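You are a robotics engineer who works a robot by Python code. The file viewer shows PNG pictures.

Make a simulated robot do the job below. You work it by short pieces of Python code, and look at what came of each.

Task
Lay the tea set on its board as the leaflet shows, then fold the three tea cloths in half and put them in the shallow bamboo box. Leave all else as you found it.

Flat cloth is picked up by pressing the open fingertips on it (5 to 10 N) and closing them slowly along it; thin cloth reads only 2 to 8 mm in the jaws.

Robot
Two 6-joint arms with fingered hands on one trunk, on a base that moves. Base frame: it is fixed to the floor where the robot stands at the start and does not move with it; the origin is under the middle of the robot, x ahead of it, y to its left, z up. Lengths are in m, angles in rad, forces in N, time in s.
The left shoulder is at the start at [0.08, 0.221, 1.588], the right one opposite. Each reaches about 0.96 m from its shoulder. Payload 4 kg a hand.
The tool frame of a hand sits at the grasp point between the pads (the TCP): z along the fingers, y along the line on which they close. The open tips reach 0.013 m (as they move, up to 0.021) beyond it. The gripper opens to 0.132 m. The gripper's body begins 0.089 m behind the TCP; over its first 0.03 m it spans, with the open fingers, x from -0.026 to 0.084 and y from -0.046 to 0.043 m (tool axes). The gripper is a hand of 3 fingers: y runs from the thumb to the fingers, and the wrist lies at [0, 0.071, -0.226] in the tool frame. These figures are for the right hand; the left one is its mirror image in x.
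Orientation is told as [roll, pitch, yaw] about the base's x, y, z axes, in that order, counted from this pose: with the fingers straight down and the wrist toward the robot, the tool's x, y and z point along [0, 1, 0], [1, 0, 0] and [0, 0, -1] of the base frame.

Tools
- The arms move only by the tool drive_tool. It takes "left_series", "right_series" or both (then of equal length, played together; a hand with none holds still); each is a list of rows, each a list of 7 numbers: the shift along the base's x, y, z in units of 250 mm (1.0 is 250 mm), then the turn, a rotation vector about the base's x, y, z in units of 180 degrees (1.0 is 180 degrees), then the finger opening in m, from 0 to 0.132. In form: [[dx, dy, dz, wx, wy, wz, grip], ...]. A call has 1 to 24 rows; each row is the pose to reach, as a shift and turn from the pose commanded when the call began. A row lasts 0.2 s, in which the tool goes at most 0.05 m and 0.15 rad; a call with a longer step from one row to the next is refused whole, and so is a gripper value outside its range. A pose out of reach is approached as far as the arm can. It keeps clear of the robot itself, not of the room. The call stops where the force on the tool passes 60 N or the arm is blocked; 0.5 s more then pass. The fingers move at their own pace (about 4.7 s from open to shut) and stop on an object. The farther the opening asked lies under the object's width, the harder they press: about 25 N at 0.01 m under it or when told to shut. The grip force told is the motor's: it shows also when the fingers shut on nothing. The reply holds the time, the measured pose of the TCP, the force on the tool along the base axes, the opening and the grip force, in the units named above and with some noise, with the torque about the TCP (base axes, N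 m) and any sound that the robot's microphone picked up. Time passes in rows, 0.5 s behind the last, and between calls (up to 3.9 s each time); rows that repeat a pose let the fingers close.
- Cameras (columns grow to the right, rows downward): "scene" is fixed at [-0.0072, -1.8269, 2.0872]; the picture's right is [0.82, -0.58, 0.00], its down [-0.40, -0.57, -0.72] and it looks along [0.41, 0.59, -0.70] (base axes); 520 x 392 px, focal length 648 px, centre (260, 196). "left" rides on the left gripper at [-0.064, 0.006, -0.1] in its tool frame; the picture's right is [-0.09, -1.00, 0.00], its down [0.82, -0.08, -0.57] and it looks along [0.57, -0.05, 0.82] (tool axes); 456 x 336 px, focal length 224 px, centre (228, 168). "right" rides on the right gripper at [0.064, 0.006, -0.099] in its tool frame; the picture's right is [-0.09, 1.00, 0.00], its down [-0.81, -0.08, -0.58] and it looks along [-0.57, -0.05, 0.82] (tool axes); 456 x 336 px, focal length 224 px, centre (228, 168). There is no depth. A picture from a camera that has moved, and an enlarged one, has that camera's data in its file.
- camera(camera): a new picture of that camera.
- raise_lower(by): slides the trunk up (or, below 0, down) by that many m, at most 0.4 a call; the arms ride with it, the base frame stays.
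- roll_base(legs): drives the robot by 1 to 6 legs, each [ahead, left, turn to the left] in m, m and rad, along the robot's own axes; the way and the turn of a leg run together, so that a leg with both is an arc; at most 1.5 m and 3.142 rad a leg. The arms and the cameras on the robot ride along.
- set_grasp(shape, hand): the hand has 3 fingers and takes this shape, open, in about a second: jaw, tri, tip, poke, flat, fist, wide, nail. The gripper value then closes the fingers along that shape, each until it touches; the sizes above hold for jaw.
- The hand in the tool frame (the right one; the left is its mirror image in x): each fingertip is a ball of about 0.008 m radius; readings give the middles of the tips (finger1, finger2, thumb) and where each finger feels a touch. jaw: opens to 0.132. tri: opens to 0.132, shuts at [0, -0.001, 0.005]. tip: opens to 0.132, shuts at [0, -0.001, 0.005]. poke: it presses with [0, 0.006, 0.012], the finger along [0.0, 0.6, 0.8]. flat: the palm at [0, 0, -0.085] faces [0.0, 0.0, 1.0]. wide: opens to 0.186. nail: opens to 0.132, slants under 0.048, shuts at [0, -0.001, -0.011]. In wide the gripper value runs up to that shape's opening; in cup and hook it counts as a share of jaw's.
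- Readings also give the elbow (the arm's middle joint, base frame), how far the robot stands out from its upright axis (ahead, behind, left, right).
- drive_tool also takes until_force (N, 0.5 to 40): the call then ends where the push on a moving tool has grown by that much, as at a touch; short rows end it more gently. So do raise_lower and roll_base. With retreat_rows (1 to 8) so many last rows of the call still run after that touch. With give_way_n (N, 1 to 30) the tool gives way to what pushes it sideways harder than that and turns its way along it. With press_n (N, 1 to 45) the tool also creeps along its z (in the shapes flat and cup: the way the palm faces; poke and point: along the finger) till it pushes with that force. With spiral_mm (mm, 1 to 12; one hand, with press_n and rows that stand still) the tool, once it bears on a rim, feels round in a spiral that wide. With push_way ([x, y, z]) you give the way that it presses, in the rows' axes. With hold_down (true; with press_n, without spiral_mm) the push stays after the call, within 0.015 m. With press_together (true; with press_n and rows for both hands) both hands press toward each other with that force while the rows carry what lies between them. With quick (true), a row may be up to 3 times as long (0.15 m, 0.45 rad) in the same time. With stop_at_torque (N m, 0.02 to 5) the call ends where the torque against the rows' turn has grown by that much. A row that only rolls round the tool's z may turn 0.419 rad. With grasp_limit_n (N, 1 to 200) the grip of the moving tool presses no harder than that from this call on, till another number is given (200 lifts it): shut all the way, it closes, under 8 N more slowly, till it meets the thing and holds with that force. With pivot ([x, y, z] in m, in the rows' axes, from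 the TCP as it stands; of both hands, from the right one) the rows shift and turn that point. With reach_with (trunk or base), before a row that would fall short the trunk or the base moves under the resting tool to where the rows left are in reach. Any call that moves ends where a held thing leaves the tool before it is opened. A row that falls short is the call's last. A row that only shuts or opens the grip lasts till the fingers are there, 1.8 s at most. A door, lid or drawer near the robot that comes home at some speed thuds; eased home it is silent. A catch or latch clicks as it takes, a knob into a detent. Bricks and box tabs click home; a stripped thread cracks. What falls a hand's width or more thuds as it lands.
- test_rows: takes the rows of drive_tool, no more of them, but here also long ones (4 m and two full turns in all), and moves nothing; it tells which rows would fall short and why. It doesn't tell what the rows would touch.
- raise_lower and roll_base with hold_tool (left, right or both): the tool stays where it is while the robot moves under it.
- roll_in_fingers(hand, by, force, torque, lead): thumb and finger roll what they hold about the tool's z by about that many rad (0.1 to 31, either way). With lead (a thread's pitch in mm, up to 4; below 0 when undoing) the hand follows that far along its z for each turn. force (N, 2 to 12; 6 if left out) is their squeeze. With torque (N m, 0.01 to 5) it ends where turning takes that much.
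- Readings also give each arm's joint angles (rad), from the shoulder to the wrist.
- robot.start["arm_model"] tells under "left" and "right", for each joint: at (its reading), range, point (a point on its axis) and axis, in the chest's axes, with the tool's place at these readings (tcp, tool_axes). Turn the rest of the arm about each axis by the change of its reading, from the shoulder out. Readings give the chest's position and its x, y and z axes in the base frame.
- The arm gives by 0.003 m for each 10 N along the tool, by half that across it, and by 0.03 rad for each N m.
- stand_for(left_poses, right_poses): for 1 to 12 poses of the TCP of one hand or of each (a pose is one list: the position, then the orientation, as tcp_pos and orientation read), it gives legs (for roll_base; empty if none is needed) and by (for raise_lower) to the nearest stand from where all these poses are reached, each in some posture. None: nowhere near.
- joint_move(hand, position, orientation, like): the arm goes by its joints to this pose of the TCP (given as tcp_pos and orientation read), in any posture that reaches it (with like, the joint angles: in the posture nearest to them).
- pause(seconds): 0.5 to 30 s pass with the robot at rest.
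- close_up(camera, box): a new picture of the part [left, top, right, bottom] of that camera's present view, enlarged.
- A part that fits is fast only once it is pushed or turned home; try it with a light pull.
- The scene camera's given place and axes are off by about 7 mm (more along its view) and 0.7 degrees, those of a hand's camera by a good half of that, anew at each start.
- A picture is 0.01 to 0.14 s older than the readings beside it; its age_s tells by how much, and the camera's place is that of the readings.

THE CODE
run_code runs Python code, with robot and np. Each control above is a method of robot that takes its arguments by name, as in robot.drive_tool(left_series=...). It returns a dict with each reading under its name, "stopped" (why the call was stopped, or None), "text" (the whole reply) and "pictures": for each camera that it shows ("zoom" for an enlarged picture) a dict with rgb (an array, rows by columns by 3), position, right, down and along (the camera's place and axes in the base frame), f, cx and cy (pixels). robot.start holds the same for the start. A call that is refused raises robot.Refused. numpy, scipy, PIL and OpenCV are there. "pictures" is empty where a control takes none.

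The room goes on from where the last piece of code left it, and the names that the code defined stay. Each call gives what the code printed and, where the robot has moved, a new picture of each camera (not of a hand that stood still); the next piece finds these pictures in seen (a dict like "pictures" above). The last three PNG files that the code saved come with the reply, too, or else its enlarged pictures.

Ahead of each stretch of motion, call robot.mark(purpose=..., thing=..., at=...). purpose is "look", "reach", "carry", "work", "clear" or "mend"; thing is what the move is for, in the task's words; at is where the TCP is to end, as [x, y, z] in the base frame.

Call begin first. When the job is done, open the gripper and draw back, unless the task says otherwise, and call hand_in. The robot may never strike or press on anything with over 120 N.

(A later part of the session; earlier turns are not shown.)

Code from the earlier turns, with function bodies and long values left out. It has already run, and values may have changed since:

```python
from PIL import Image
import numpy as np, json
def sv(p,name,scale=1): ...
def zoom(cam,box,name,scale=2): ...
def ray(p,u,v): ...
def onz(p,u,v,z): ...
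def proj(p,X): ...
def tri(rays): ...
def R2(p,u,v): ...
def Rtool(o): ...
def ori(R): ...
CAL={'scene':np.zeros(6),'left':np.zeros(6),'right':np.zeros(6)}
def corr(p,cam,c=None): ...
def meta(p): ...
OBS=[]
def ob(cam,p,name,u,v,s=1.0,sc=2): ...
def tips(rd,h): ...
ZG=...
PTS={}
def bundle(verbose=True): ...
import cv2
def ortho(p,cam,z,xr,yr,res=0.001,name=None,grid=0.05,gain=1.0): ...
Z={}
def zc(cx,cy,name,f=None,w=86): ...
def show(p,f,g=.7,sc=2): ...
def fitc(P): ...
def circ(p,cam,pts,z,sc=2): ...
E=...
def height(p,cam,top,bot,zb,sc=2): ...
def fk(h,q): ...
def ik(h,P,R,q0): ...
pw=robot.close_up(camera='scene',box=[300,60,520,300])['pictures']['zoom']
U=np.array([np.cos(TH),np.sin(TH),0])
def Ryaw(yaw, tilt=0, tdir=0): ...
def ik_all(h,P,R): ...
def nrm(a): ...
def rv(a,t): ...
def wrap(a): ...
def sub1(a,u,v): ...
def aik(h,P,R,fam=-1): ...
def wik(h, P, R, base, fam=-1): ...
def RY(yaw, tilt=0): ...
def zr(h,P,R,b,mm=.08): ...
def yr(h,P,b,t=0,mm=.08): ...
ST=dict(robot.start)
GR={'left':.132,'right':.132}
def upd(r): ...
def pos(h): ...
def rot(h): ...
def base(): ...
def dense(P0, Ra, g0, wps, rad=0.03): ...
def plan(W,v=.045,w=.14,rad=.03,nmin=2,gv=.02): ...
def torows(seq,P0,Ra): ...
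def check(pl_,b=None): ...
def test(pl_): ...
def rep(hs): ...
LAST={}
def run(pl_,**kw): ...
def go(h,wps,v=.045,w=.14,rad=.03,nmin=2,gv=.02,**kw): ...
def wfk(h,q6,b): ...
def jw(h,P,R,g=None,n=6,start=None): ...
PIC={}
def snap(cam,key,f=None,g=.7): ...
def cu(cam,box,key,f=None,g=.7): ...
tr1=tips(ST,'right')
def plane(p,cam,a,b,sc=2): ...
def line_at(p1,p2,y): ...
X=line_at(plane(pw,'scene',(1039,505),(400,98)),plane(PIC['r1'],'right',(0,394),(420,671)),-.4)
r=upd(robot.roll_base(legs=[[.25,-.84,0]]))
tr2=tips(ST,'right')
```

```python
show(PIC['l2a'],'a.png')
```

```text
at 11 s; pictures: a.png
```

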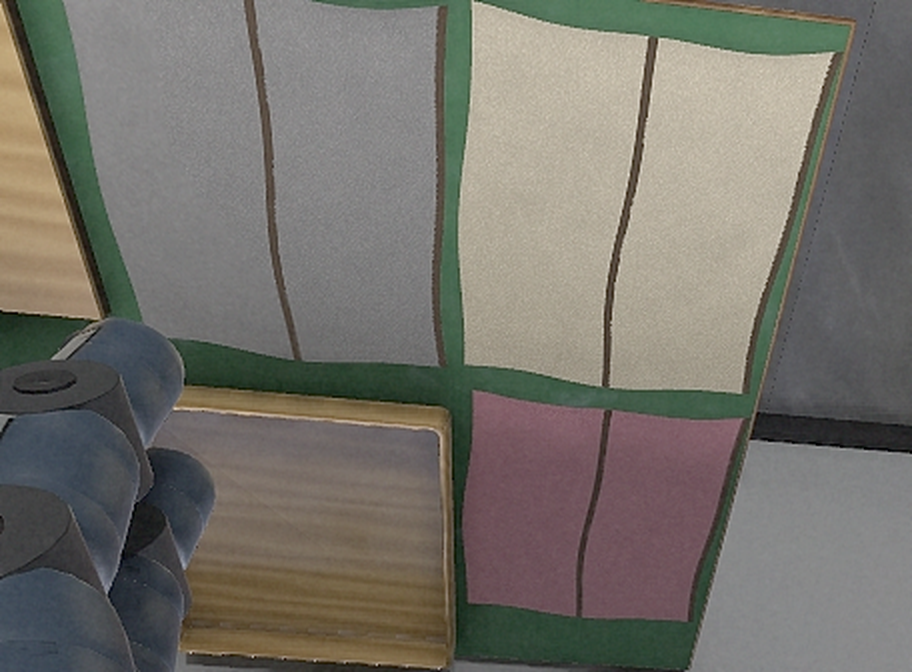

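```python
def obc(cam,p,name,pts,z,s=.7):
    c=circ(p,cam,pts,z); uv=proj(corr(p,cam),[c[0],c[1],z]); OBS.append((cam,meta(p),name,uv[0],uv[1],s)); 
    if name not in PTS: PTS[name]=np.array([c[0],c[1],z])
    return c
ZH={'caddy_top':.815,'s4_top':.755,'pot_top':.812,'red_top':.787,'lid1':.75,'knob1':.768,'s2_top':.755,'white_top':.787,'s3_top':.755,'lid2':.75,'knob2':.768,'s1_top':.755,'yellow_top':.787,'blue_top':.787,'hcaddy':.755,'hpot':.755,'h1':.755,'h2':.755,'h3':.755,'h4':.755}
for k,z in ZH.items(): obc('scene',Z[E[k][0]],k,E[k][1],z)
for k in ['s1_top','s2_top','s3_top','s4_top']: ZG[k]='saucer'
for k in ['red_top','white_top','yellow_top','blue_top']: ZG[k]='cup'
for k in ['hcaddy','hpot']: ZG[k]='board'
ZG['lid1']=ZG['lid2']='lid'; ZG['knob1']=ZG['knob2']='knob'
a=PIC['r2a'];b=PIC['r2b']
print(obc('right',a,'pot_top',[(488,220),(558,144),(635,222),(562,304)],.812))
print(obc('right',a,'s4_top',[(160,222),(225,155),(311,252),(247,319)],.755))
print(obc('right',a,'caddy_top',[(126,552),(175,505),(245,566),(197,614)],.815))
print(obc('right',b,'s2_top',[(215,188),(290,109),(334,160),(260,240)],.755))
print(obc('right',b,'s1_top',[(577,150),(678,50),(712,88),(612,188)],.755))
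print(obc('right',b,'lid1',[(258,350),(322,285),(364,326),(300,390)],.75))
print(obc('right',b,'red_top',[(431,292),(505,219),(539,256),(468,329)],.787))
print(obc('right',b,'blue_top',[(299,612),(346,573),(384,602),(337,642)],.787))
print(obc('right',b,'h4',[(626,354),(680,301),(701,324),(648,377)],.755))
ob('right',b,'knob1',319,348,1); ob('right',b,'boardc2',751,203); ob('right',b,'boardFR',333,426); ob('scene',Z['blue'],'boardFR',811,634); ZG['boardFR']='board'
ob('right',a,'spout',700,349); ob('scene',Z['pot'],'spout',227,207)
ob('right',a,'leafback',360,568); ob('scene',Z['caddy'],'leafback',184,238)
ob('scene',PIC['s2a'],'leaftop',469,742); ob('right',PIC['r2'],'leaftop',190,177,1,1)
ob('scene',PIC['s2a'],tr2[0],200,678,3); ob('scene',PIC['s2a'],tr2[2],853,527,3)
for n,uv in [('greyFL',(446,367)),('beigeFR',(463,364)),('pinkNR',(473,389)),('beigeFm',(606,387)),('pinkNm',(609,410)),('beigefar',(749,394)),('pinknear',(751,418)),('pinkFm',(579,617)),('pinkFL',(693,621)),('beigeNm',(654,37)),('beigeNL',(842,52))]: ob('left',PIC['l2a'],n,*uv)
bundle()
```

```text
[ 0.8639 -1.1226  0.0258]
[ 0.985  -1.1716  0.0298]
[ 1.0583 -1.0852  0.024 ]
[ 0.7291 -1.07    0.0294]
[ 0.5623 -1.0084  0.0298]
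[ 0.7347 -0.9818  0.0287]
[ 0.6556 -0.9854  0.0257]
[ 0.7712 -0.8284  0.0254]
[ 0.5633 -0.8919  0.0197]
{'scene': array([ 0.005 , -0.0004,  0.0089,  0.0105,  0.0102,  0.0097]), 'left': array([ 0.0013,  0.0008,  0.001 , -0.0084, -0.0007,  0.0068]), 'right': array([ 0.0001,  0.0007,  0.0027, -0.0018, -0.0048,  0.0009])}
sd [0.0032 0.0029 0.0024 0.0019 0.0019 0.0012 0.0024 0.0023 0.0017 0.0036
 0.004  0.0036 0.0013 0.0015 0.0012 0.0026 0.0024 0.002 ]
{'board': np.float64(0.7564894255960276), 'cloth': np.float64(0.7417503890688393), 'cup': np.float64(0.7839015107124926), 'knob': np.float64(0.7674717332051904), 'lid': np.float64(0.7499840003287008), 'saucer': np.float64(0.7580747877222864)} [0.001  0.0012 0.0014 0.0018 0.0016 0.0013]
beigeFR [ 0.7073 -0.3015  0.7419] [0.0011 0.0013 0.0012]
beigeFm [ 0.7078 -0.1782  0.7417] [0.0012 0.0013 0.0013]
beigeNL [ 0.4428 -0.0655  0.7418] [0.001  0.0015 0.0013]
beigeNm [ 0.4552 -0.1917  0.7418] [0.001  0.0013 0.0012]
beigefar [ 0.694  -0.0547  0.7416] [0.001  0.0013 0.0013]
blue_top [ 0.7704 -0.8251  0.7839] [0.0007 0.001  0.0014]
boardFR [ 0.7377 -0.9282  0.7565] [0.0008 0.0009 0.0011]
boardc [ 0.4914 -0.6038  0.7561] [0.0011 0.0015 0.0011]
boardc2 [ 0.5176 -0.944   0.7566] [0.001  0.0011 0.0011]
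caddy_top [ 1.0572 -1.0846  0.8153] [0.0018 0.0014 0.0023]
greyFL [ 0.7131 -0.3187  0.7417] [0.0011 0.0013 0.0012]
greycorner [ 0.4765 -0.5773  0.7418] [0.0011 0.0015 0.0012]
greyline [ 0.475  -0.4569  0.7418] [0.001  0.0012 0.0012]
h1 [ 0.5444 -0.6516  0.7566] [0.0006 0.0009 0.0011]
h2 [ 0.5505 -0.7314  0.7566] [0.0007 0.0008 0.0011]
h3 [ 0.5565 -0.8113  0.7565] [0.0007 0.0008 0.0011]
h4 [ 0.5627 -0.8911  0.7564] [0.0007 0.0008 0.0011]
hcaddy [ 0.6685 -0.8732  0.7565] [0.0007 0.0008 0.0011]
hpot [ 0.6539 -0.7186  0.7565] [0.0007 0.0009 0.0011]
knob1 [ 0.7346 -0.9807  0.7675] [0.0009 0.0011 0.0018]
knob2 [ 0.7079 -1.1729  0.7675] [0.001  0.0011 0.0019]
leafback [ 1.0221 -1.0265  0.741 ] [0.002  0.0017 0.0029]
leaftop [ 0.9872 -1.0255  0.998 ] [0.0049 0.004  0.0055]
lid1 [ 0.7342 -0.981   0.75  ] [0.0007 0.001  0.0016]
lid2 [ 0.7075 -1.1733  0.75  ] [0.0009 0.001  0.0017]
pinkFL [ 0.968  -0.0344  0.7417] [0.0018 0.002  0.0013]
pinkFm [ 0.9815 -0.1585  0.7417] [0.0018 0.0018 0.0013]
pinkNR [ 0.7291 -0.2924  0.7419] [0.0012 0.0013 0.0012]
pinkNm [ 0.7286 -0.1716  0.7418] [0.0012 0.0014 0.0013]
pinknear [ 0.7164 -0.0459  0.7416] [0.0011 0.0013 0.0013]
pot_top [ 0.8639 -1.1217  0.8102] [0.0008 0.0009 0.0015]
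red_top [ 0.654  -0.9833  0.7839] [0.0006 0.0008 0.0013]
s1_top [ 0.5627 -1.0081  0.758 ] [0.0007 0.0008 0.0013]
s2_top [ 0.7292 -1.0699  0.7581] [0.0007 0.0009 0.0013]
s3_top [ 0.6355 -1.1793  0.7581] [0.0008 0.0009 0.0014]
s4_top [ 0.9837 -1.1707  0.7582] [0.0011 0.0011 0.0014]
spout [ 0.8375 -1.0591  0.8043] [0.0009 0.001  0.0017]
tabFL [ 1.0457 -0.0178  0.739 ] [0.0035 0.004  0.0041]
white_top [ 0.5681 -1.1833  0.7839] [0.0008 0.0009 0.0014]
yellow_top [ 0.5532 -1.1055  0.7839] [0.0008 0.0009 0.0014]
rms 0.4152651424760658 []
at 11 s; pictures: none, as the robot has not moved
```

```python
r=upd(robot.raise_lower(by=-.25)); rep(['right','left']); print(ST['chest position'])
snap('right','r3'); snap('left','l3')
cu('right',[110,0,370,200],'r3a','a.png',.55)
```

```text
right t 14.6 pos [ 0.8619 -1.1324  0.9317] ori [  0.   -0.1 157.5] F [0.2, 0.1, 0.2] T [-0.01, 0.03, 0.01] w 0.1107 gf 0.0 stop None
left t 14.6 pos [ 0.5191 -0.2262  0.9623] ori [ -0.1  -0.2 -85.4] F [0.6, -0.1, 0.4] T [0.0, 0.1, 0.03] w 0.1318 gf 0.1 stop None
[0.2509, -0.8448, 1.3371]
at 15 s; pictures: scene, right, left, a.png
```

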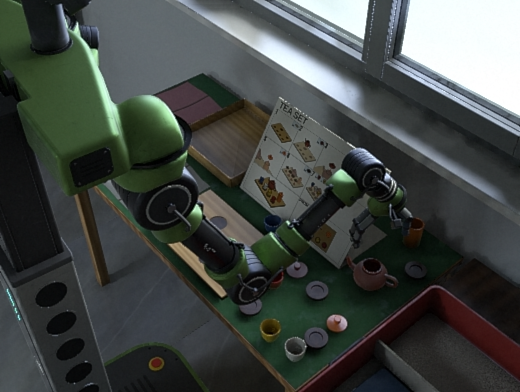

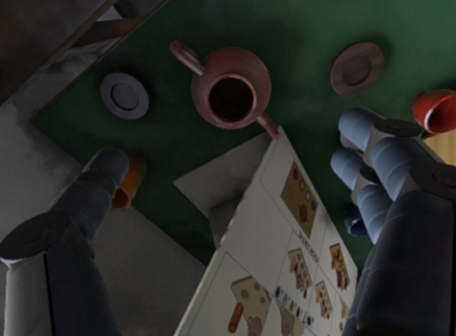

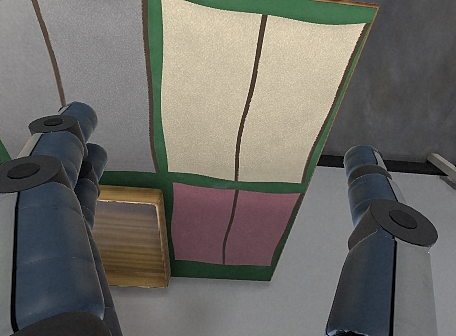

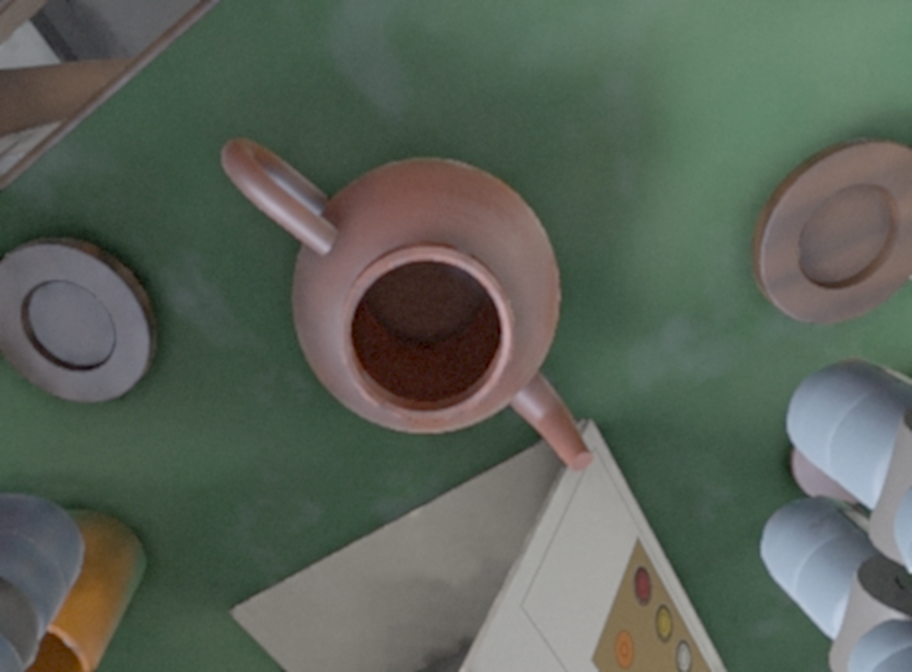

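```python
a=PIC['r3a']
print(obc('right',a,'pot_top',[(340,330),(427,244),(512,328),(427,421)],.8102))
ob('right',a,'spout',580,460); ob('right',a,'leafback',230,610)
print(obc('right',a,'s4_top',[(22,310),(55,279),(117,335),(82,370)],.758))
print(obc('right',a,'s2_top',[(798,250),(860,184),(897,220),(835,287)],.758))
bundle(False); print(CAL,{k:PTS[k] for k in['pot_top','spout','s4_top','s2_top','hpot']})
def overlay(p,cam,circles,f,g=.7,sc=2,pts=()):
    im=np.clip(255*(np.asarray(p['rgb'])/255.)**g,0,255).astype('uint8'); im=cv2.resize(im,None,fx=sc,fy=sc,interpolation=cv2.INTER_CUBIC); q=corr(p,cam)
    t=np.linspace(0,2*np.pi,60)
    for x,y,z,r_ in circles:
        uv=proj(q,np.c_[x+r_*np.cos(t),y+r_*np.sin(t),np.full(60,z)])*sc-.5
        for u,v in uv: cv2.circle(im,(int(round(u)),int(round(v))),1,(0,255,255),-1)
    for X in pts:
        u,v=proj(q,X)*sc-.5; cv2.drawMarker(im,(int(round(u)),int(round(v))),(255,255,0),0,12,1)
    Image.fromarray(im).save(f)
c=PTS['pot_top']
overlay(Z['pot'],'scene',[(c[0],c[1],c[2],.0257),(c[0],c[1],.779,.044),(c[0],c[1],.766,.044),(c[0],c[1],.746,.03)],'a.png')
overlay(a,'right',[(c[0],c[1],c[2],.0257),(c[0],c[1],.779,.044)],'b.png',.55)
print('handle',onz(corr(a,'right'),322/2,243/2,.795)-c, PTS['spout']-c)
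```

```text
[ 0.8645 -1.1219  0.0258]
[ 0.9839 -1.1708  0.0166]
[ 0.7302 -1.07    0.0161]
{'scene': array([0.0046, 0.0008, 0.009 , 0.0113, 0.0106, 0.0094]), 'left': array([ 0.0008,  0.0008,  0.0006, -0.0092, -0.0001,  0.0067]), 'right': array([ 0.001 ,  0.0007,  0.0022, -0.0025, -0.0066, -0.0003])} {'pot_top': array([ 0.8642, -1.1217,  0.8102]), 'spout': array([ 0.8382, -1.0589,  0.8038]), 's4_top': array([ 0.9842, -1.1707,  0.758 ]), 's2_top': array([ 0.7297, -1.0697,  0.7577]), 'hpot': array([ 0.6542, -0.7186,  0.7565])}
handle [ 0.0162 -0.0352 -0.0152] [-0.026   0.0628 -0.0064]
at 15 s; pictures: a.png, b.png
```

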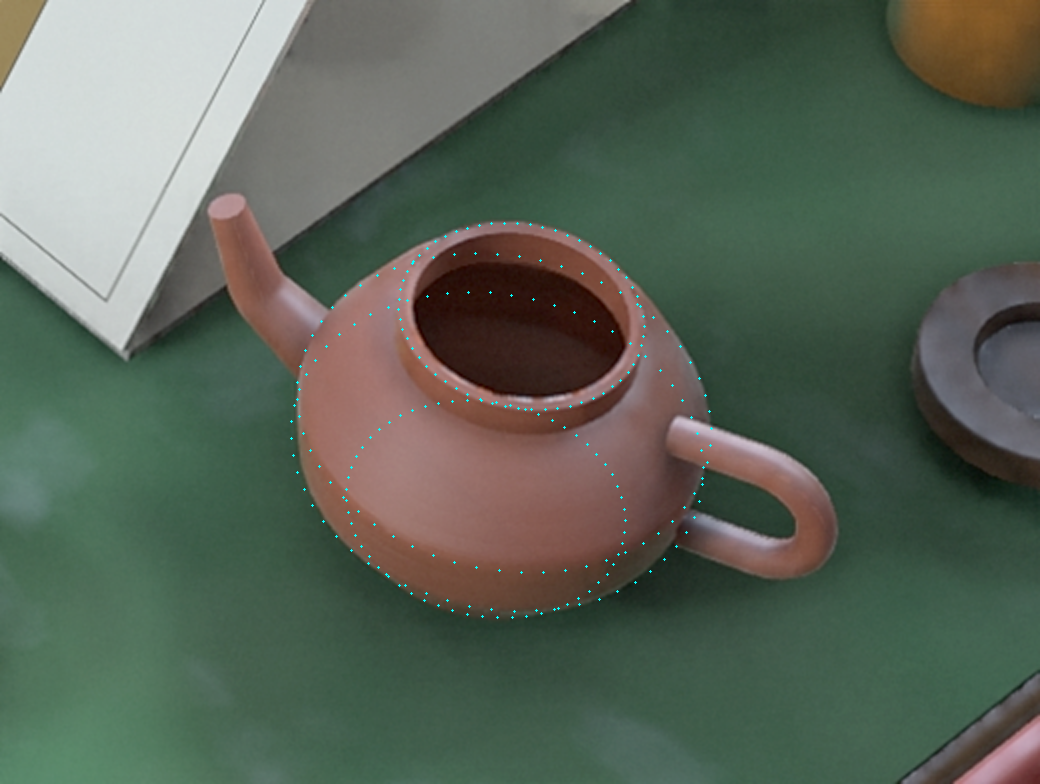

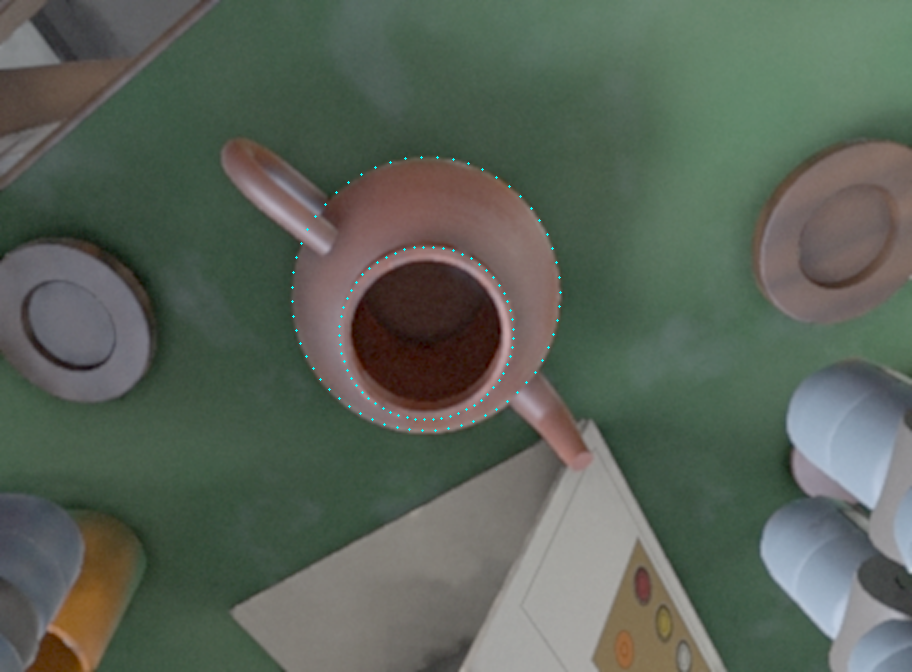

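```python
def tcp_for(c,r_,R,z):
    off=((r_+.008)-np.sqrt((r_+.008)**2-.012**2))/2
    y=R[:,1]; return np.array([c[0]-off*y[0],c[1]-off*y[1],z])
def grip(h,g,n=2,**kw):
    r=upd(robot.drive_tool(**{h+'_series':[[0,0,0,0,0,0,g]]*n},**kw)); GR[h]=g; LAST['r']=r; rep([h])
    print([l for l in r['text'].split('\n') if h in l and ('touch' in l or 'fingertips' in l) or 'sound' in l or 'heard' in l]); return r
Rp=RY(158); Pp=tcp_for(PTS['pot_top'],.044,Rp,.776)
robot.mark(purpose='reach',thing='teapot',at=list(Pp))
go('right',[(Pp+[0,0,.08],Rp,.11),(Pp,Rp,.108)],v=.035)
r=grip('right',.07,2,grasp_limit_n=15); print(r['text'])
```

```text
right rows 6 min margin 0.13 at 0 q [ 0.08  0.34  1.77 -0.2  -1.44 -2.88] max dq 0.09 elbow z 0.98
right t 16.3 pos [ 0.8634 -1.1226  0.7753] ori [ -0.1   0.1 158. ] F [0.3, 0.2, 0.4] T [-0.01, 0.03, 0.02] w 0.107 gf 0.1 stop None
right t 17.5 pos [ 0.8641 -1.1227  0.7749] ori [ -0.1   0.  158. ] F [0.4, 0.1, 0.2] T [-0.03, 0.02, 0.01] w 0.076 gf 14.7 stop None
['right_fingertips: [[0.0123, 0.046, 0.0056], [-0.0118, 0.0474, 0.005], [-0.0002, -0.0478, 0.0036]]', 'right_touch: [[0.0101, 0.0399, 0.0052], [-0.011, 0.0408, 0.005], [-0.0005, -0.0424, 0.0026]]']
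t: 17.5
left_tcp_pos: [0.519, -0.2263, 0.9616]
left_orientation: [-0.002, -0.004, -1.491]
left_force: [0.4, -0.4, 0.2]
left_mean force: [0.47, -0.17, 0.22]
left_torque: [0.06, 0.06, 0.02]
left_gripper_width: 0.1318
left_finger_force: 0.1
left_shape: jaw
left_fingertips: [[-0.012, 0.0743, 0.0049], [0.0118, 0.0739, 0.0053], [-0.0004, -0.0752, 0.0043]]
left_joint angles: [1.045, 0.195, 0.0, 2.149, -0.38, -1.731, -2.71]
left_elbow: [0.385, -0.5309, 0.977]
right_tcp_pos: [0.8641, -1.1227, 0.7749]
right_orientation: [-0.002, 0.0, 2.758]
right_force: [0.4, 0.1, 0.2]
right_mean force: [0.15, 0.03, 0.19]
right_torque: [-0.03, 0.02, 0.01]
right_gripper_width: 0.076
right_finger_force: 14.7
right_shape: jaw
right_fingertips: [[0.0123, 0.046, 0.0056], [-0.0118, 0.0474, 0.005], [-0.0002, -0.0478, 0.0036]]
right_touch: [[0.0101, 0.0399, 0.0052], [-0.011, 0.0408, 0.005], [-0.0005, -0.0424, 0.0026]]
right_joint angles: [0.058, 0.243, 0.0, 1.492, -0.23, -1.072, -2.78]
right_elbow: [0.453, -1.075, 0.983]
right joints allow a turn about the tool's z of: [1.92, -0.175]
trunk travel left (down, up): [-0.59, 0.25]
robot x, y, heading: [0.2443, -0.8451, -0.009]
stands out: [0.69, 0.29, 0.71, 0.36]
chest position: [0.2505, -0.845, 1.3373]
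chest axes: [[1.0, -0.0058, -0.002], [0.0058, 1.0, -0.0007], [0.002, 0.0007, 1.0]]
at 18 s; pictures: scene, right
```

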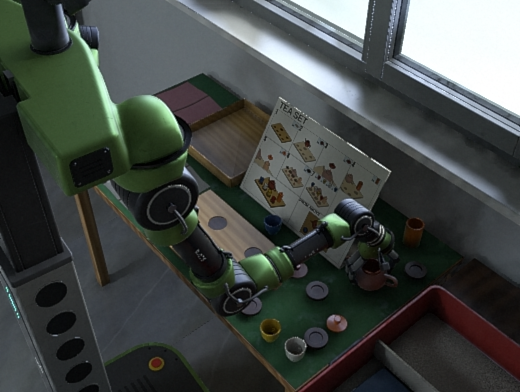

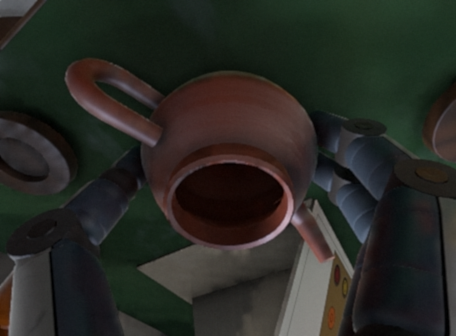

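```python
cu('right',[50,40,370,290],'r4a','a.png',.55); g4=(pos('right'),rot('right'))
F0=np.array(ST['right_mean force'])
Rq=RY(158-18.7); Pq=tcp_for(PTS['hpot'],.042,Rq,.7855)
robot.mark(purpose='carry',thing='teapot',at=list(Pq))
go('right',[(pos('right')+[-.01,0,.075],Rp),((.73,-1.02,.87),RY(152)),(Pq+[0,0,.07],Rq),(Pq+[0,0,.02],Rq)],v=.04,rad=.05)
cu('right',[50,40,370,290],'r5a','b.png',.55); snap('right','r5'); g5=(pos('right'),rot('right'))
```

```text
right rows 16 min margin 0.11 at 13 q [-0.95  0.28  1.66 -0.74 -1.9  -1.76] max dq 0.13 elbow z 0.96
right t 21.7 pos [ 0.6548 -0.7184  0.8054] ori [  0.1  -0.1 139.5] F [0.4, 0.5, -1.5] T [-0.09, 0.08, 0.0] w 0.0756 gf 14.0 stop None
at 22 s; pictures: scene, right, a.png, b.png
```

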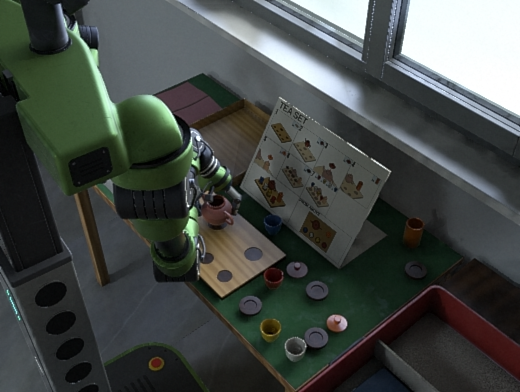

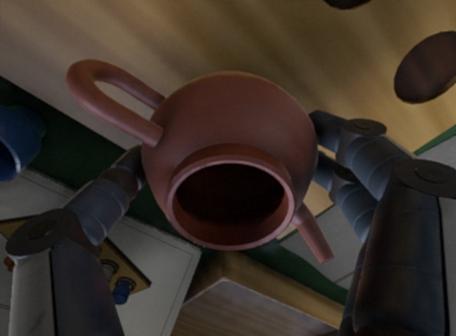

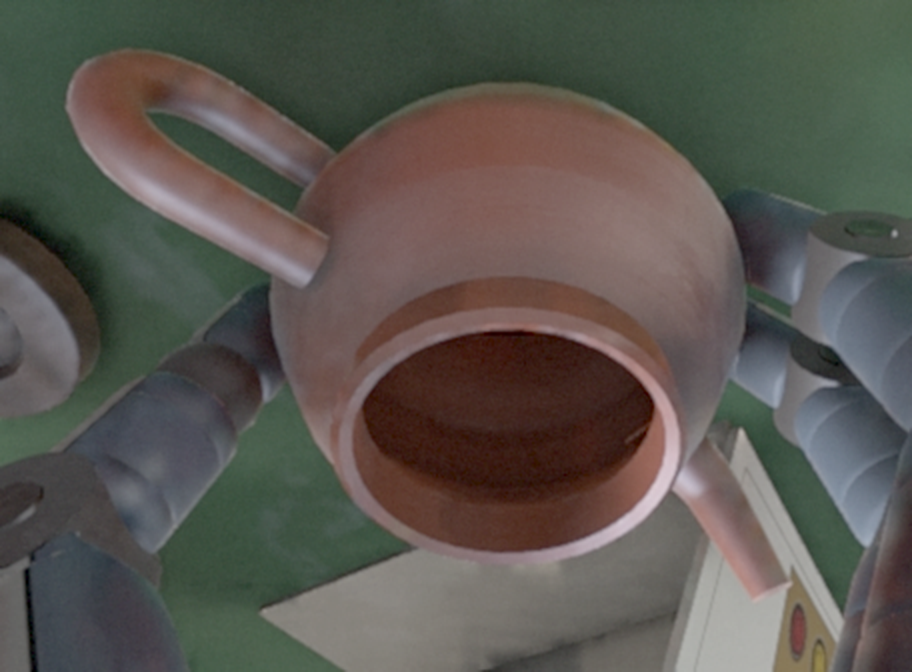

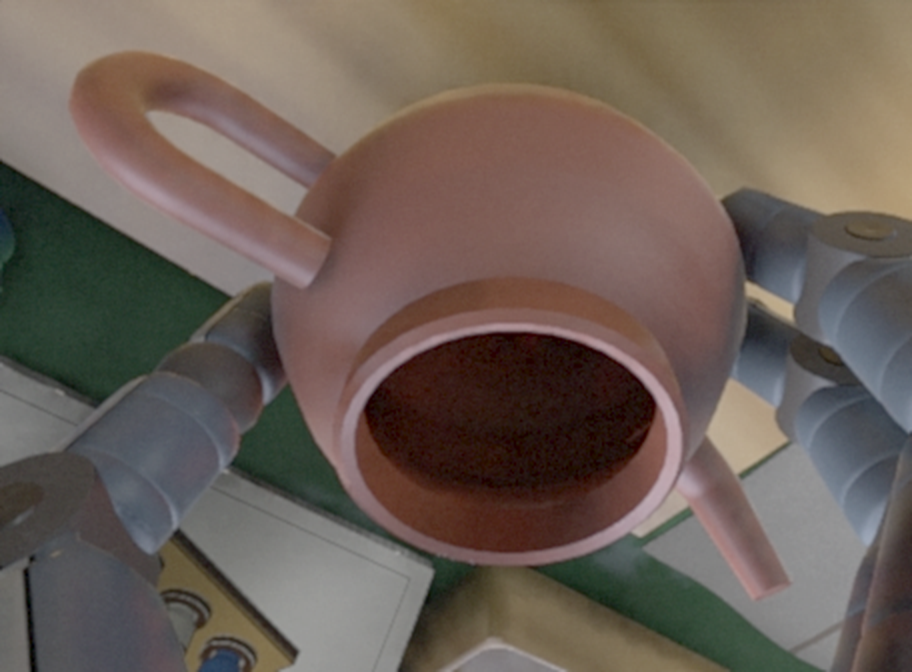

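```python
rimpx=[(338,440),(520,309),(683,440),(515,563)]
print(circ(PIC['r4a'],'right',rimpx,.8102),PTS['pot_top'])
c5=circ(PIC['r5a'],'right',[(340,440),(522,310),(685,440),(517,564)],.8102+.0305); print(c5,PTS['hpot'])
print('spout',onz(corr(PIC['r5a'],'right'),771/2,591/2,.8038+.0305)[:2]-c5[:2])
p=zc(218,215,'potover'); h=PTS['hpot']
overlay(p,'scene',[(h[0],h[1],h[2],.0282),(h[0],h[1],.8102+.0305,.0257),(h[0],h[1],.779+.0305,.044)],'a.png')
overlay(PIC['r5'],'right',[(*PTS['h2'],.0213),(*PTS['h3'],.0213),(*PTS['blue_top'],.025)],'b.png',.55)
```

```text
[ 0.864  -1.12    0.0257] [ 0.8642 -1.1217  0.8102]
[ 0.6556 -0.7156  0.0257] [ 0.6542 -0.7186  0.7565]
spout [-0.0045  0.0677]
at 22 s; pictures: a.png, b.png
```

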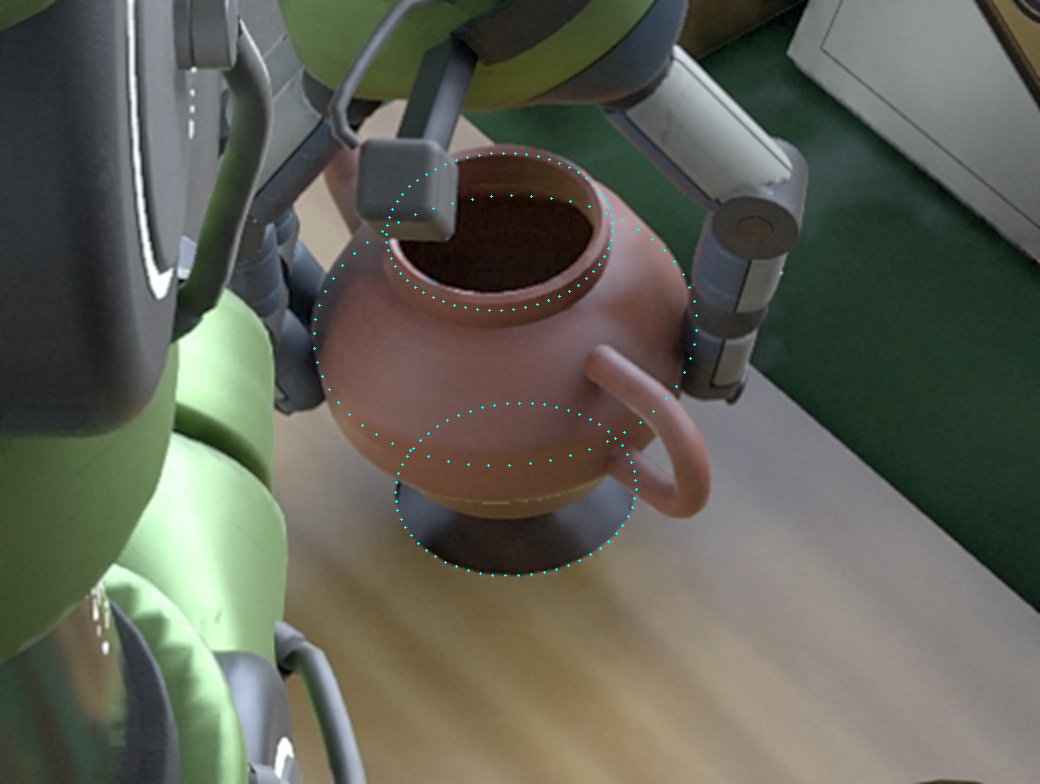

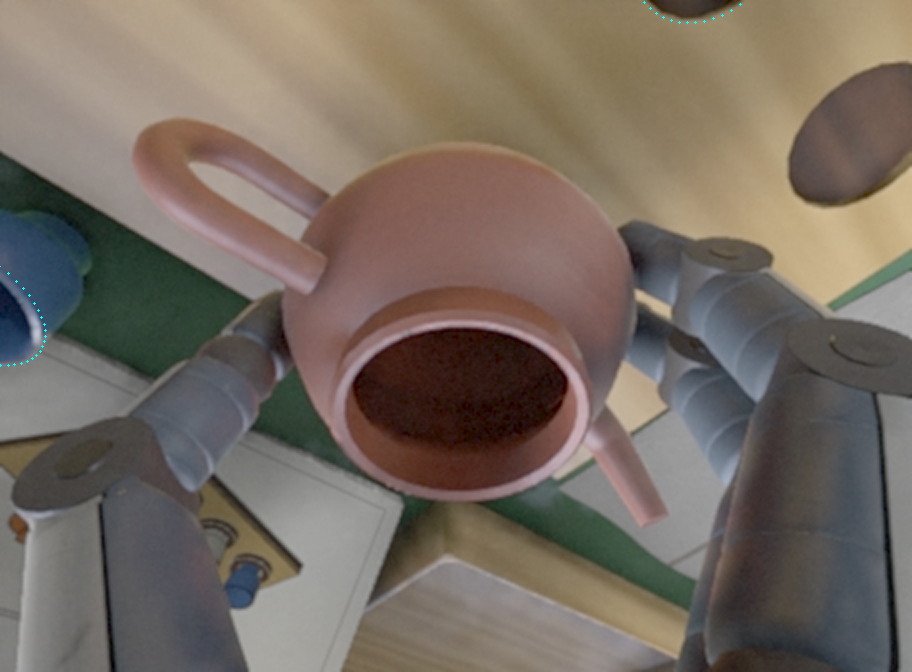

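```python
def lower(h,P,below=.003,f=4,R=None,mid=.008):
    P=np.array(P); R=rot(h) if R is None else R; P0=pos(h)
    seq=[]
    d=P0[2]-(P[2]+mid); n=max(1,int(np.ceil(d/.005)))
    for i in range(1,n+1):
        s=min(1,1.5*i/n); seq.append((np.r_[P0[:2]+(P[:2]-P0[:2])*s,P0[2]-d*i/n],R,GR[h]))
    m=int(np.ceil((mid+below)/.003))
    for i in range(1,m+1): seq.append((P+[0,0,mid-(mid+below)*i/m],R,GR[h]))
    return run({h:seq},until_force=f)
Pq2=np.r_[pos('right')[:2]+[-.001,-.0022],.7855]
r=lower('right',Pq2,R=Rq)
p=zc(218,215,'potdown'); overlay(p,'scene',[(h[0],h[1],.8102+.0105,.0257),(h[0],h[1],.779+.0105,.044)],'a.png')
```

```text
right t 23.9 pos [ 0.6548 -0.7205  0.7867] ori [  0.2  -0.2 139. ] F [-0.3, 0.0, 0.0] T [-0.07, 0.03, 0.03] w 0.0756 gf 14.1 stop stopped in row 7 (right hand): the force on the tool changed by as much as was asked; the commanded pose now lies on the row's line, as far along as the tool got
at 24 s; pictures: scene, right, a.png
```

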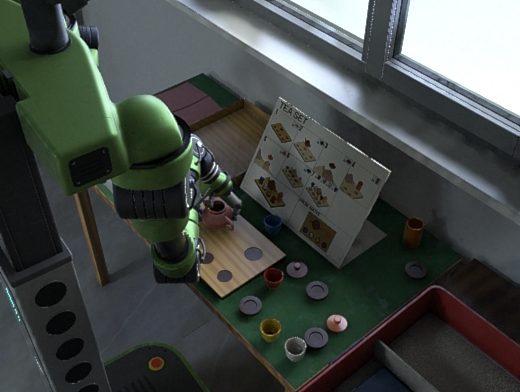

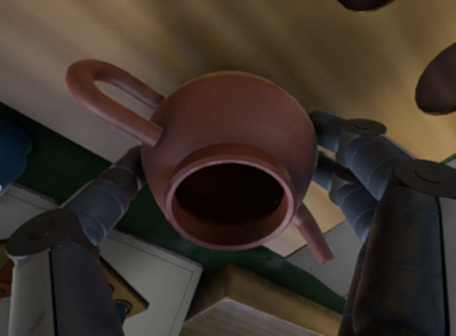

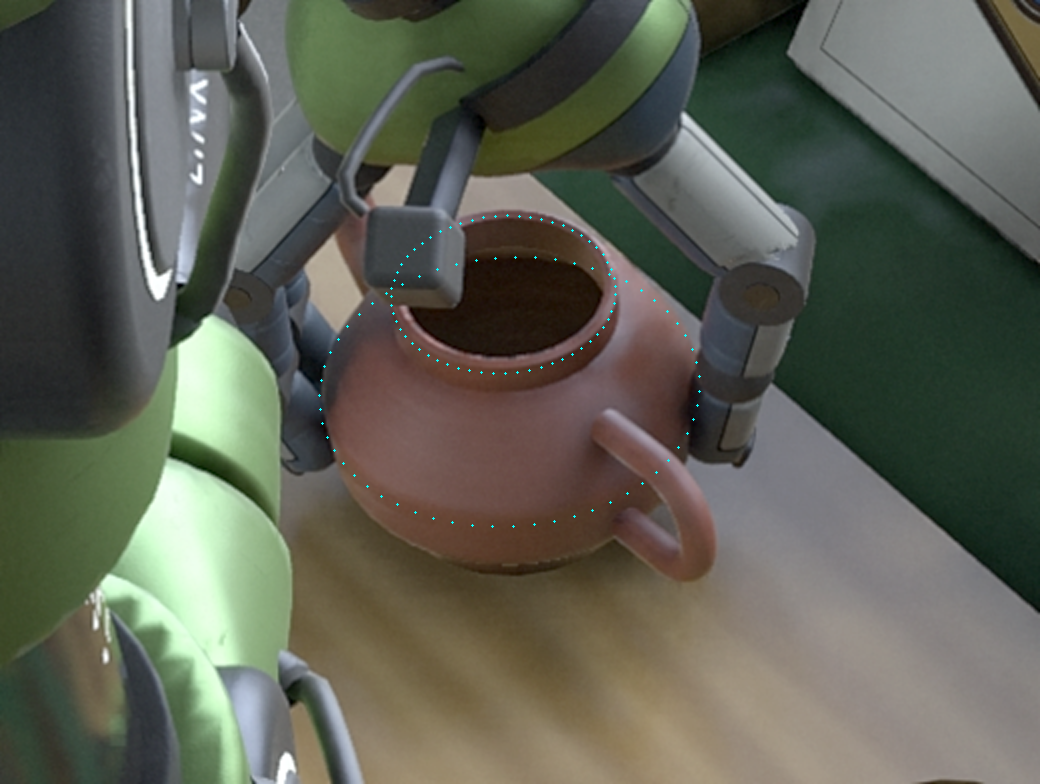

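```python
k=PTS['lid1']
overlay(Z['lidred'],'scene',[(k[0],k[1],.7675,.007),(k[0],k[1],.765,.009),(k[0],k[1],.759,.009),(k[0],k[1],.755,.007),(k[0],k[1],.75,.028)],'a.png')
robot.mark(purpose='clear',thing='teapot',at=list(pos('right')+[0,0,.09]))
grip('right',.104,1)
Rl=RY(150); Pl=tcp_for((PTS['lid1']+PTS['knob1'])/2,.0085,Rl,.767)
robot.mark(purpose='reach',thing='teapot lid',at=list(Pl))
go('right',[(pos('right')+[0,0,.075],Rq,.104),((.70,-.88,.86),RY(147),.075),(Pl+[0,0,.07],Rl,.05),(Pl+[0,0,.03],Rl,.042)],v=.04,rad=.04)
cu('right',[110,10,350,190],'r6a','b.png',.55); p=zc(218,215,'potset','c.png')
```

```text
right t 25.0 pos [ 0.655  -0.7203  0.7869] ori [  0.1  -0.1 139. ] F [0.2, 0.5, 0.5] T [-0.08, 0.03, 0.02] w 0.102 gf 0.1 stop None
['right_fingertips: [[0.0125, 0.0604, 0.0041], [-0.0123, 0.0599, 0.005], [0.0, -0.061, 0.0035]]']
right rows 11 min margin 0.11 at 1 q [-0.95  0.28  1.64 -0.74 -1.89 -1.74] max dq 0.11 elbow z 0.96
right t 27.8 pos [ 0.7365 -0.9823  0.7963] ori [  0.   -0.1 150. ] F [0.2, 0.4, 0.5] T [-0.05, 0.05, 0.01] w 0.0437 gf 7.2 stop None
at 28 s; pictures: scene, right, a.png, b.png, c.png
```

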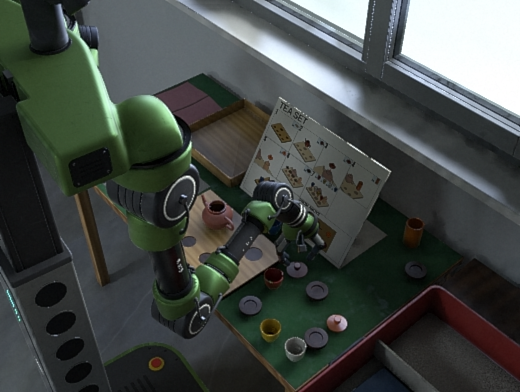

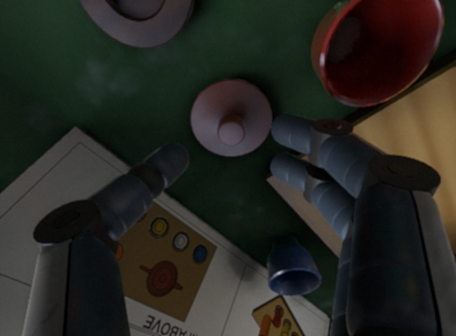

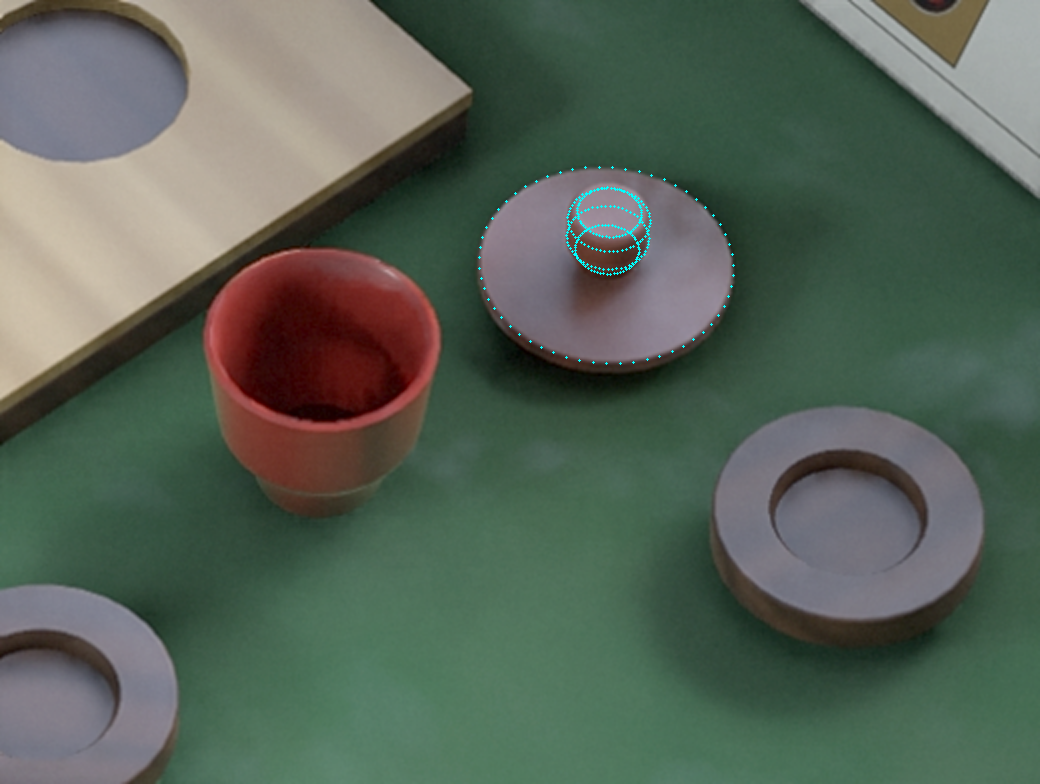

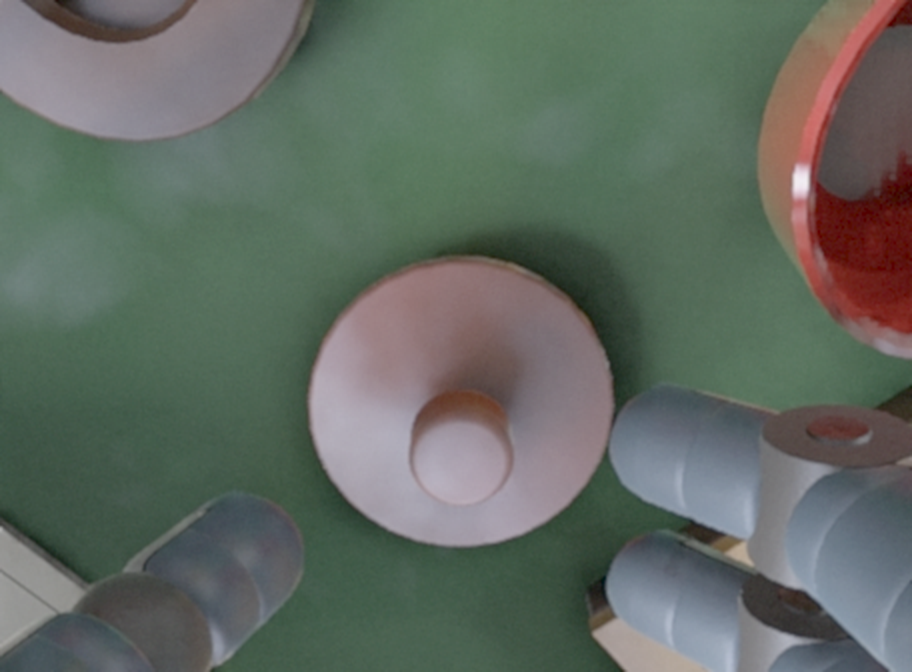

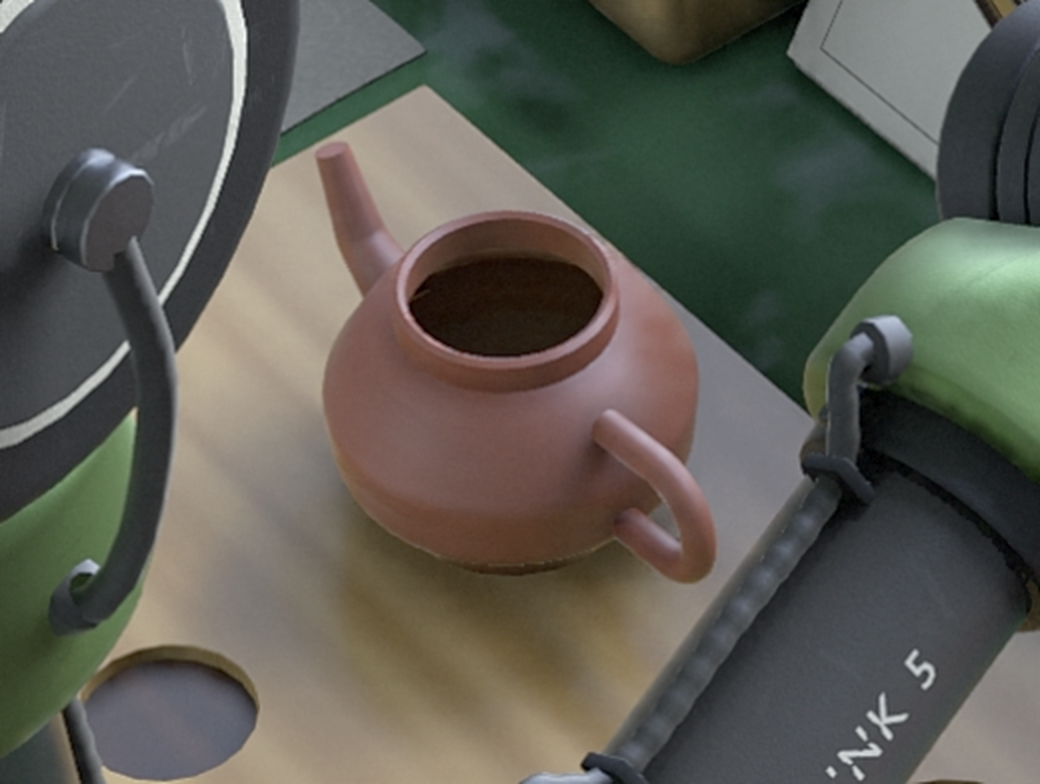

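```python
a=PIC['r6a']
print('lid',obc('right',a,'lid1',[(309,405),(462,261),(612,402),(462,546)],.750),PTS['lid1'])
ob('right',a,'knob1',461,462,1.5)
mouth=circ(Z['potset'],'scene',[(396,290),(508,211),(619,286),(505,367)],.8102+.0118); print('mouth',mouth)
print('spout',onz(corr(Z['potset'],'scene'),332/2,150/2,.8038+.0118)[:2]-mouth[:2])
bundle(False); print(CAL,PTS['lid1'],PTS['knob1'])
Pl=tcp_for(PTS['lid1'],.009,Rl,.767); print(Pl)
go('right',[(Pl,Rl,.036)],v=.015)
r=grip('right',0,2,grasp_limit_n=10)
cu('right',[110,30,350,230],'r7a','a.png',.55)
```

```text
lid [ 0.7351 -0.9808  0.028 ] [ 0.7346 -0.981   0.75  ]
mouth [ 0.6553 -0.719   0.0255]
spout [-0.0047  0.0687]
{'scene': array([0.0048, 0.0006, 0.0091, 0.0112, 0.0105, 0.0096]), 'left': array([ 0.0008,  0.0008,  0.0006, -0.0092, -0.0002,  0.0069]), 'right': array([ 0.0013,  0.0005,  0.0021, -0.0029, -0.0072, -0.0002])} [ 0.7347 -0.9808  0.7497] [ 0.7349 -0.9807  0.7675]
[ 0.7369 -0.982   0.767 ]
right rows 4 min margin 0.64 at 0 q [-0.33 -0.02  1.86 -0.51 -1.36 -2.31] max dq 0.03 elbow z 0.96
right t 29.2 pos [ 0.7374 -0.9821  0.7672] ori [  0.   0. 150.] F [0.2, 0.1, 0.7] T [0.01, 0.04, 0.01] w 0.0347 gf 0.1 stop None
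right t 31.0 pos [ 0.7369 -0.9817  0.7676] ori [  0.1   0.4 150. ] F [0.1, 0.1, 0.1] T [-0.02, 0.0, 0.01] w 0.0093 gf 9.7 stop None
['right_fingertips: [[0.0122, 0.0133, 0.0045], [-0.0124, 0.0137, 0.005], [-0.0006, -0.0113, 0.0022]]', 'right_touch: [[0.0063, 0.0095, 0.0056], [-0.0072, 0.0093, 0.0048], [-0.0005, -0.0043, 0.0036]]']
at 31 s; pictures: scene, right, a.png
```

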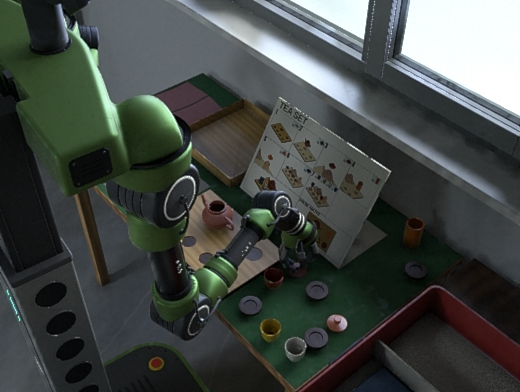

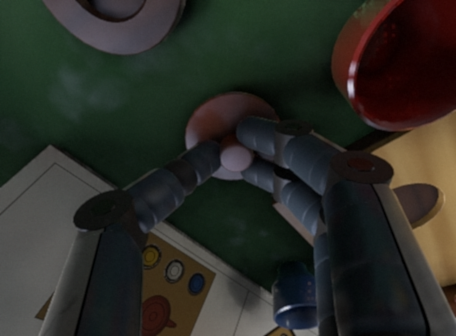

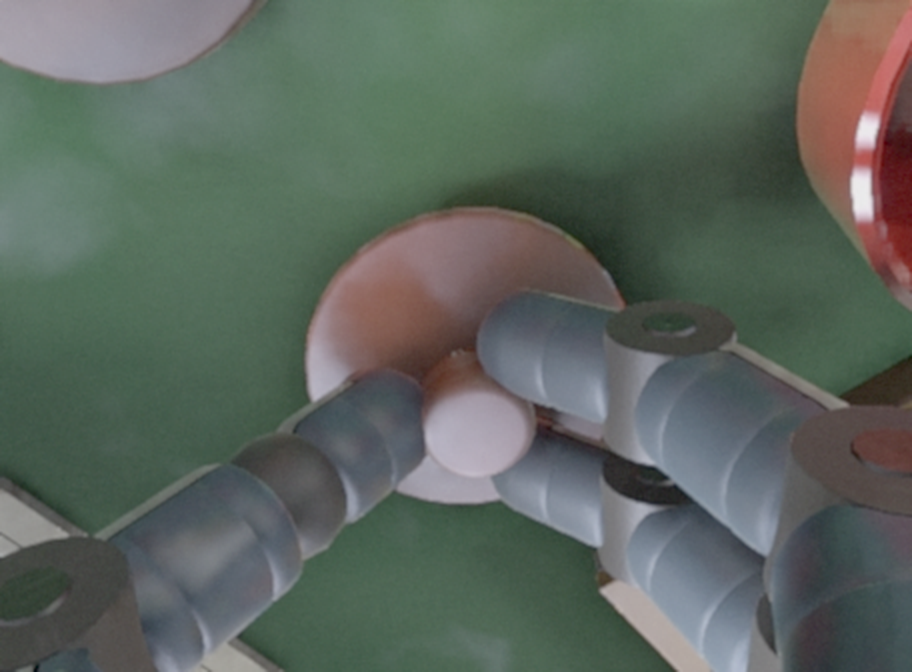

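```python
c7=circ(PIC['r7a'],'right',[(305,360),(350,262),(470,211),(590,268),(470,503),(410,492)],.7497); print(c7)
offl=c7[:2]-pos('right')[:2]; print(offl)
Pm=np.r_[mouth[:2]-offl,.8426]
robot.mark(purpose='carry',thing='teapot lid',at=list(Pm))
go('right',[(pos('right')+[0,0,.085],Rl),((.685,-.82,.885),Rl),(Pm+[0,0,.045],Rl),(Pm+[0,0,.017],Rl)],v=.04,rad=.04)
cu('right',[110,30,350,230],'r8a','a.png',.55); p=zc(218,205,'lidover'); 
overlay(p,'scene',[(*mouth[:2],.822,.0257),(*mouth[:2],.7497+pos('right')[2]-.7676,.028)],'b.png')
```

```text
[ 0.7343 -0.9798  0.0281]
[-0.0026  0.0019]
right rows 11 min margin 0.15 at 8 q [-0.91  0.25  1.81 -0.72 -1.85 -2.  ] max dq 0.10 elbow z 0.96
right t 33.8 pos [ 0.6579 -0.7209  0.859 ] ori [ -0.3   0.  150. ] F [0.0, -0.1, 0.2] T [0.02, 0.0, 0.01] w 0.0093 gf 10.1 stop None
at 34 s; pictures: scene, right, a.png, b.png
```

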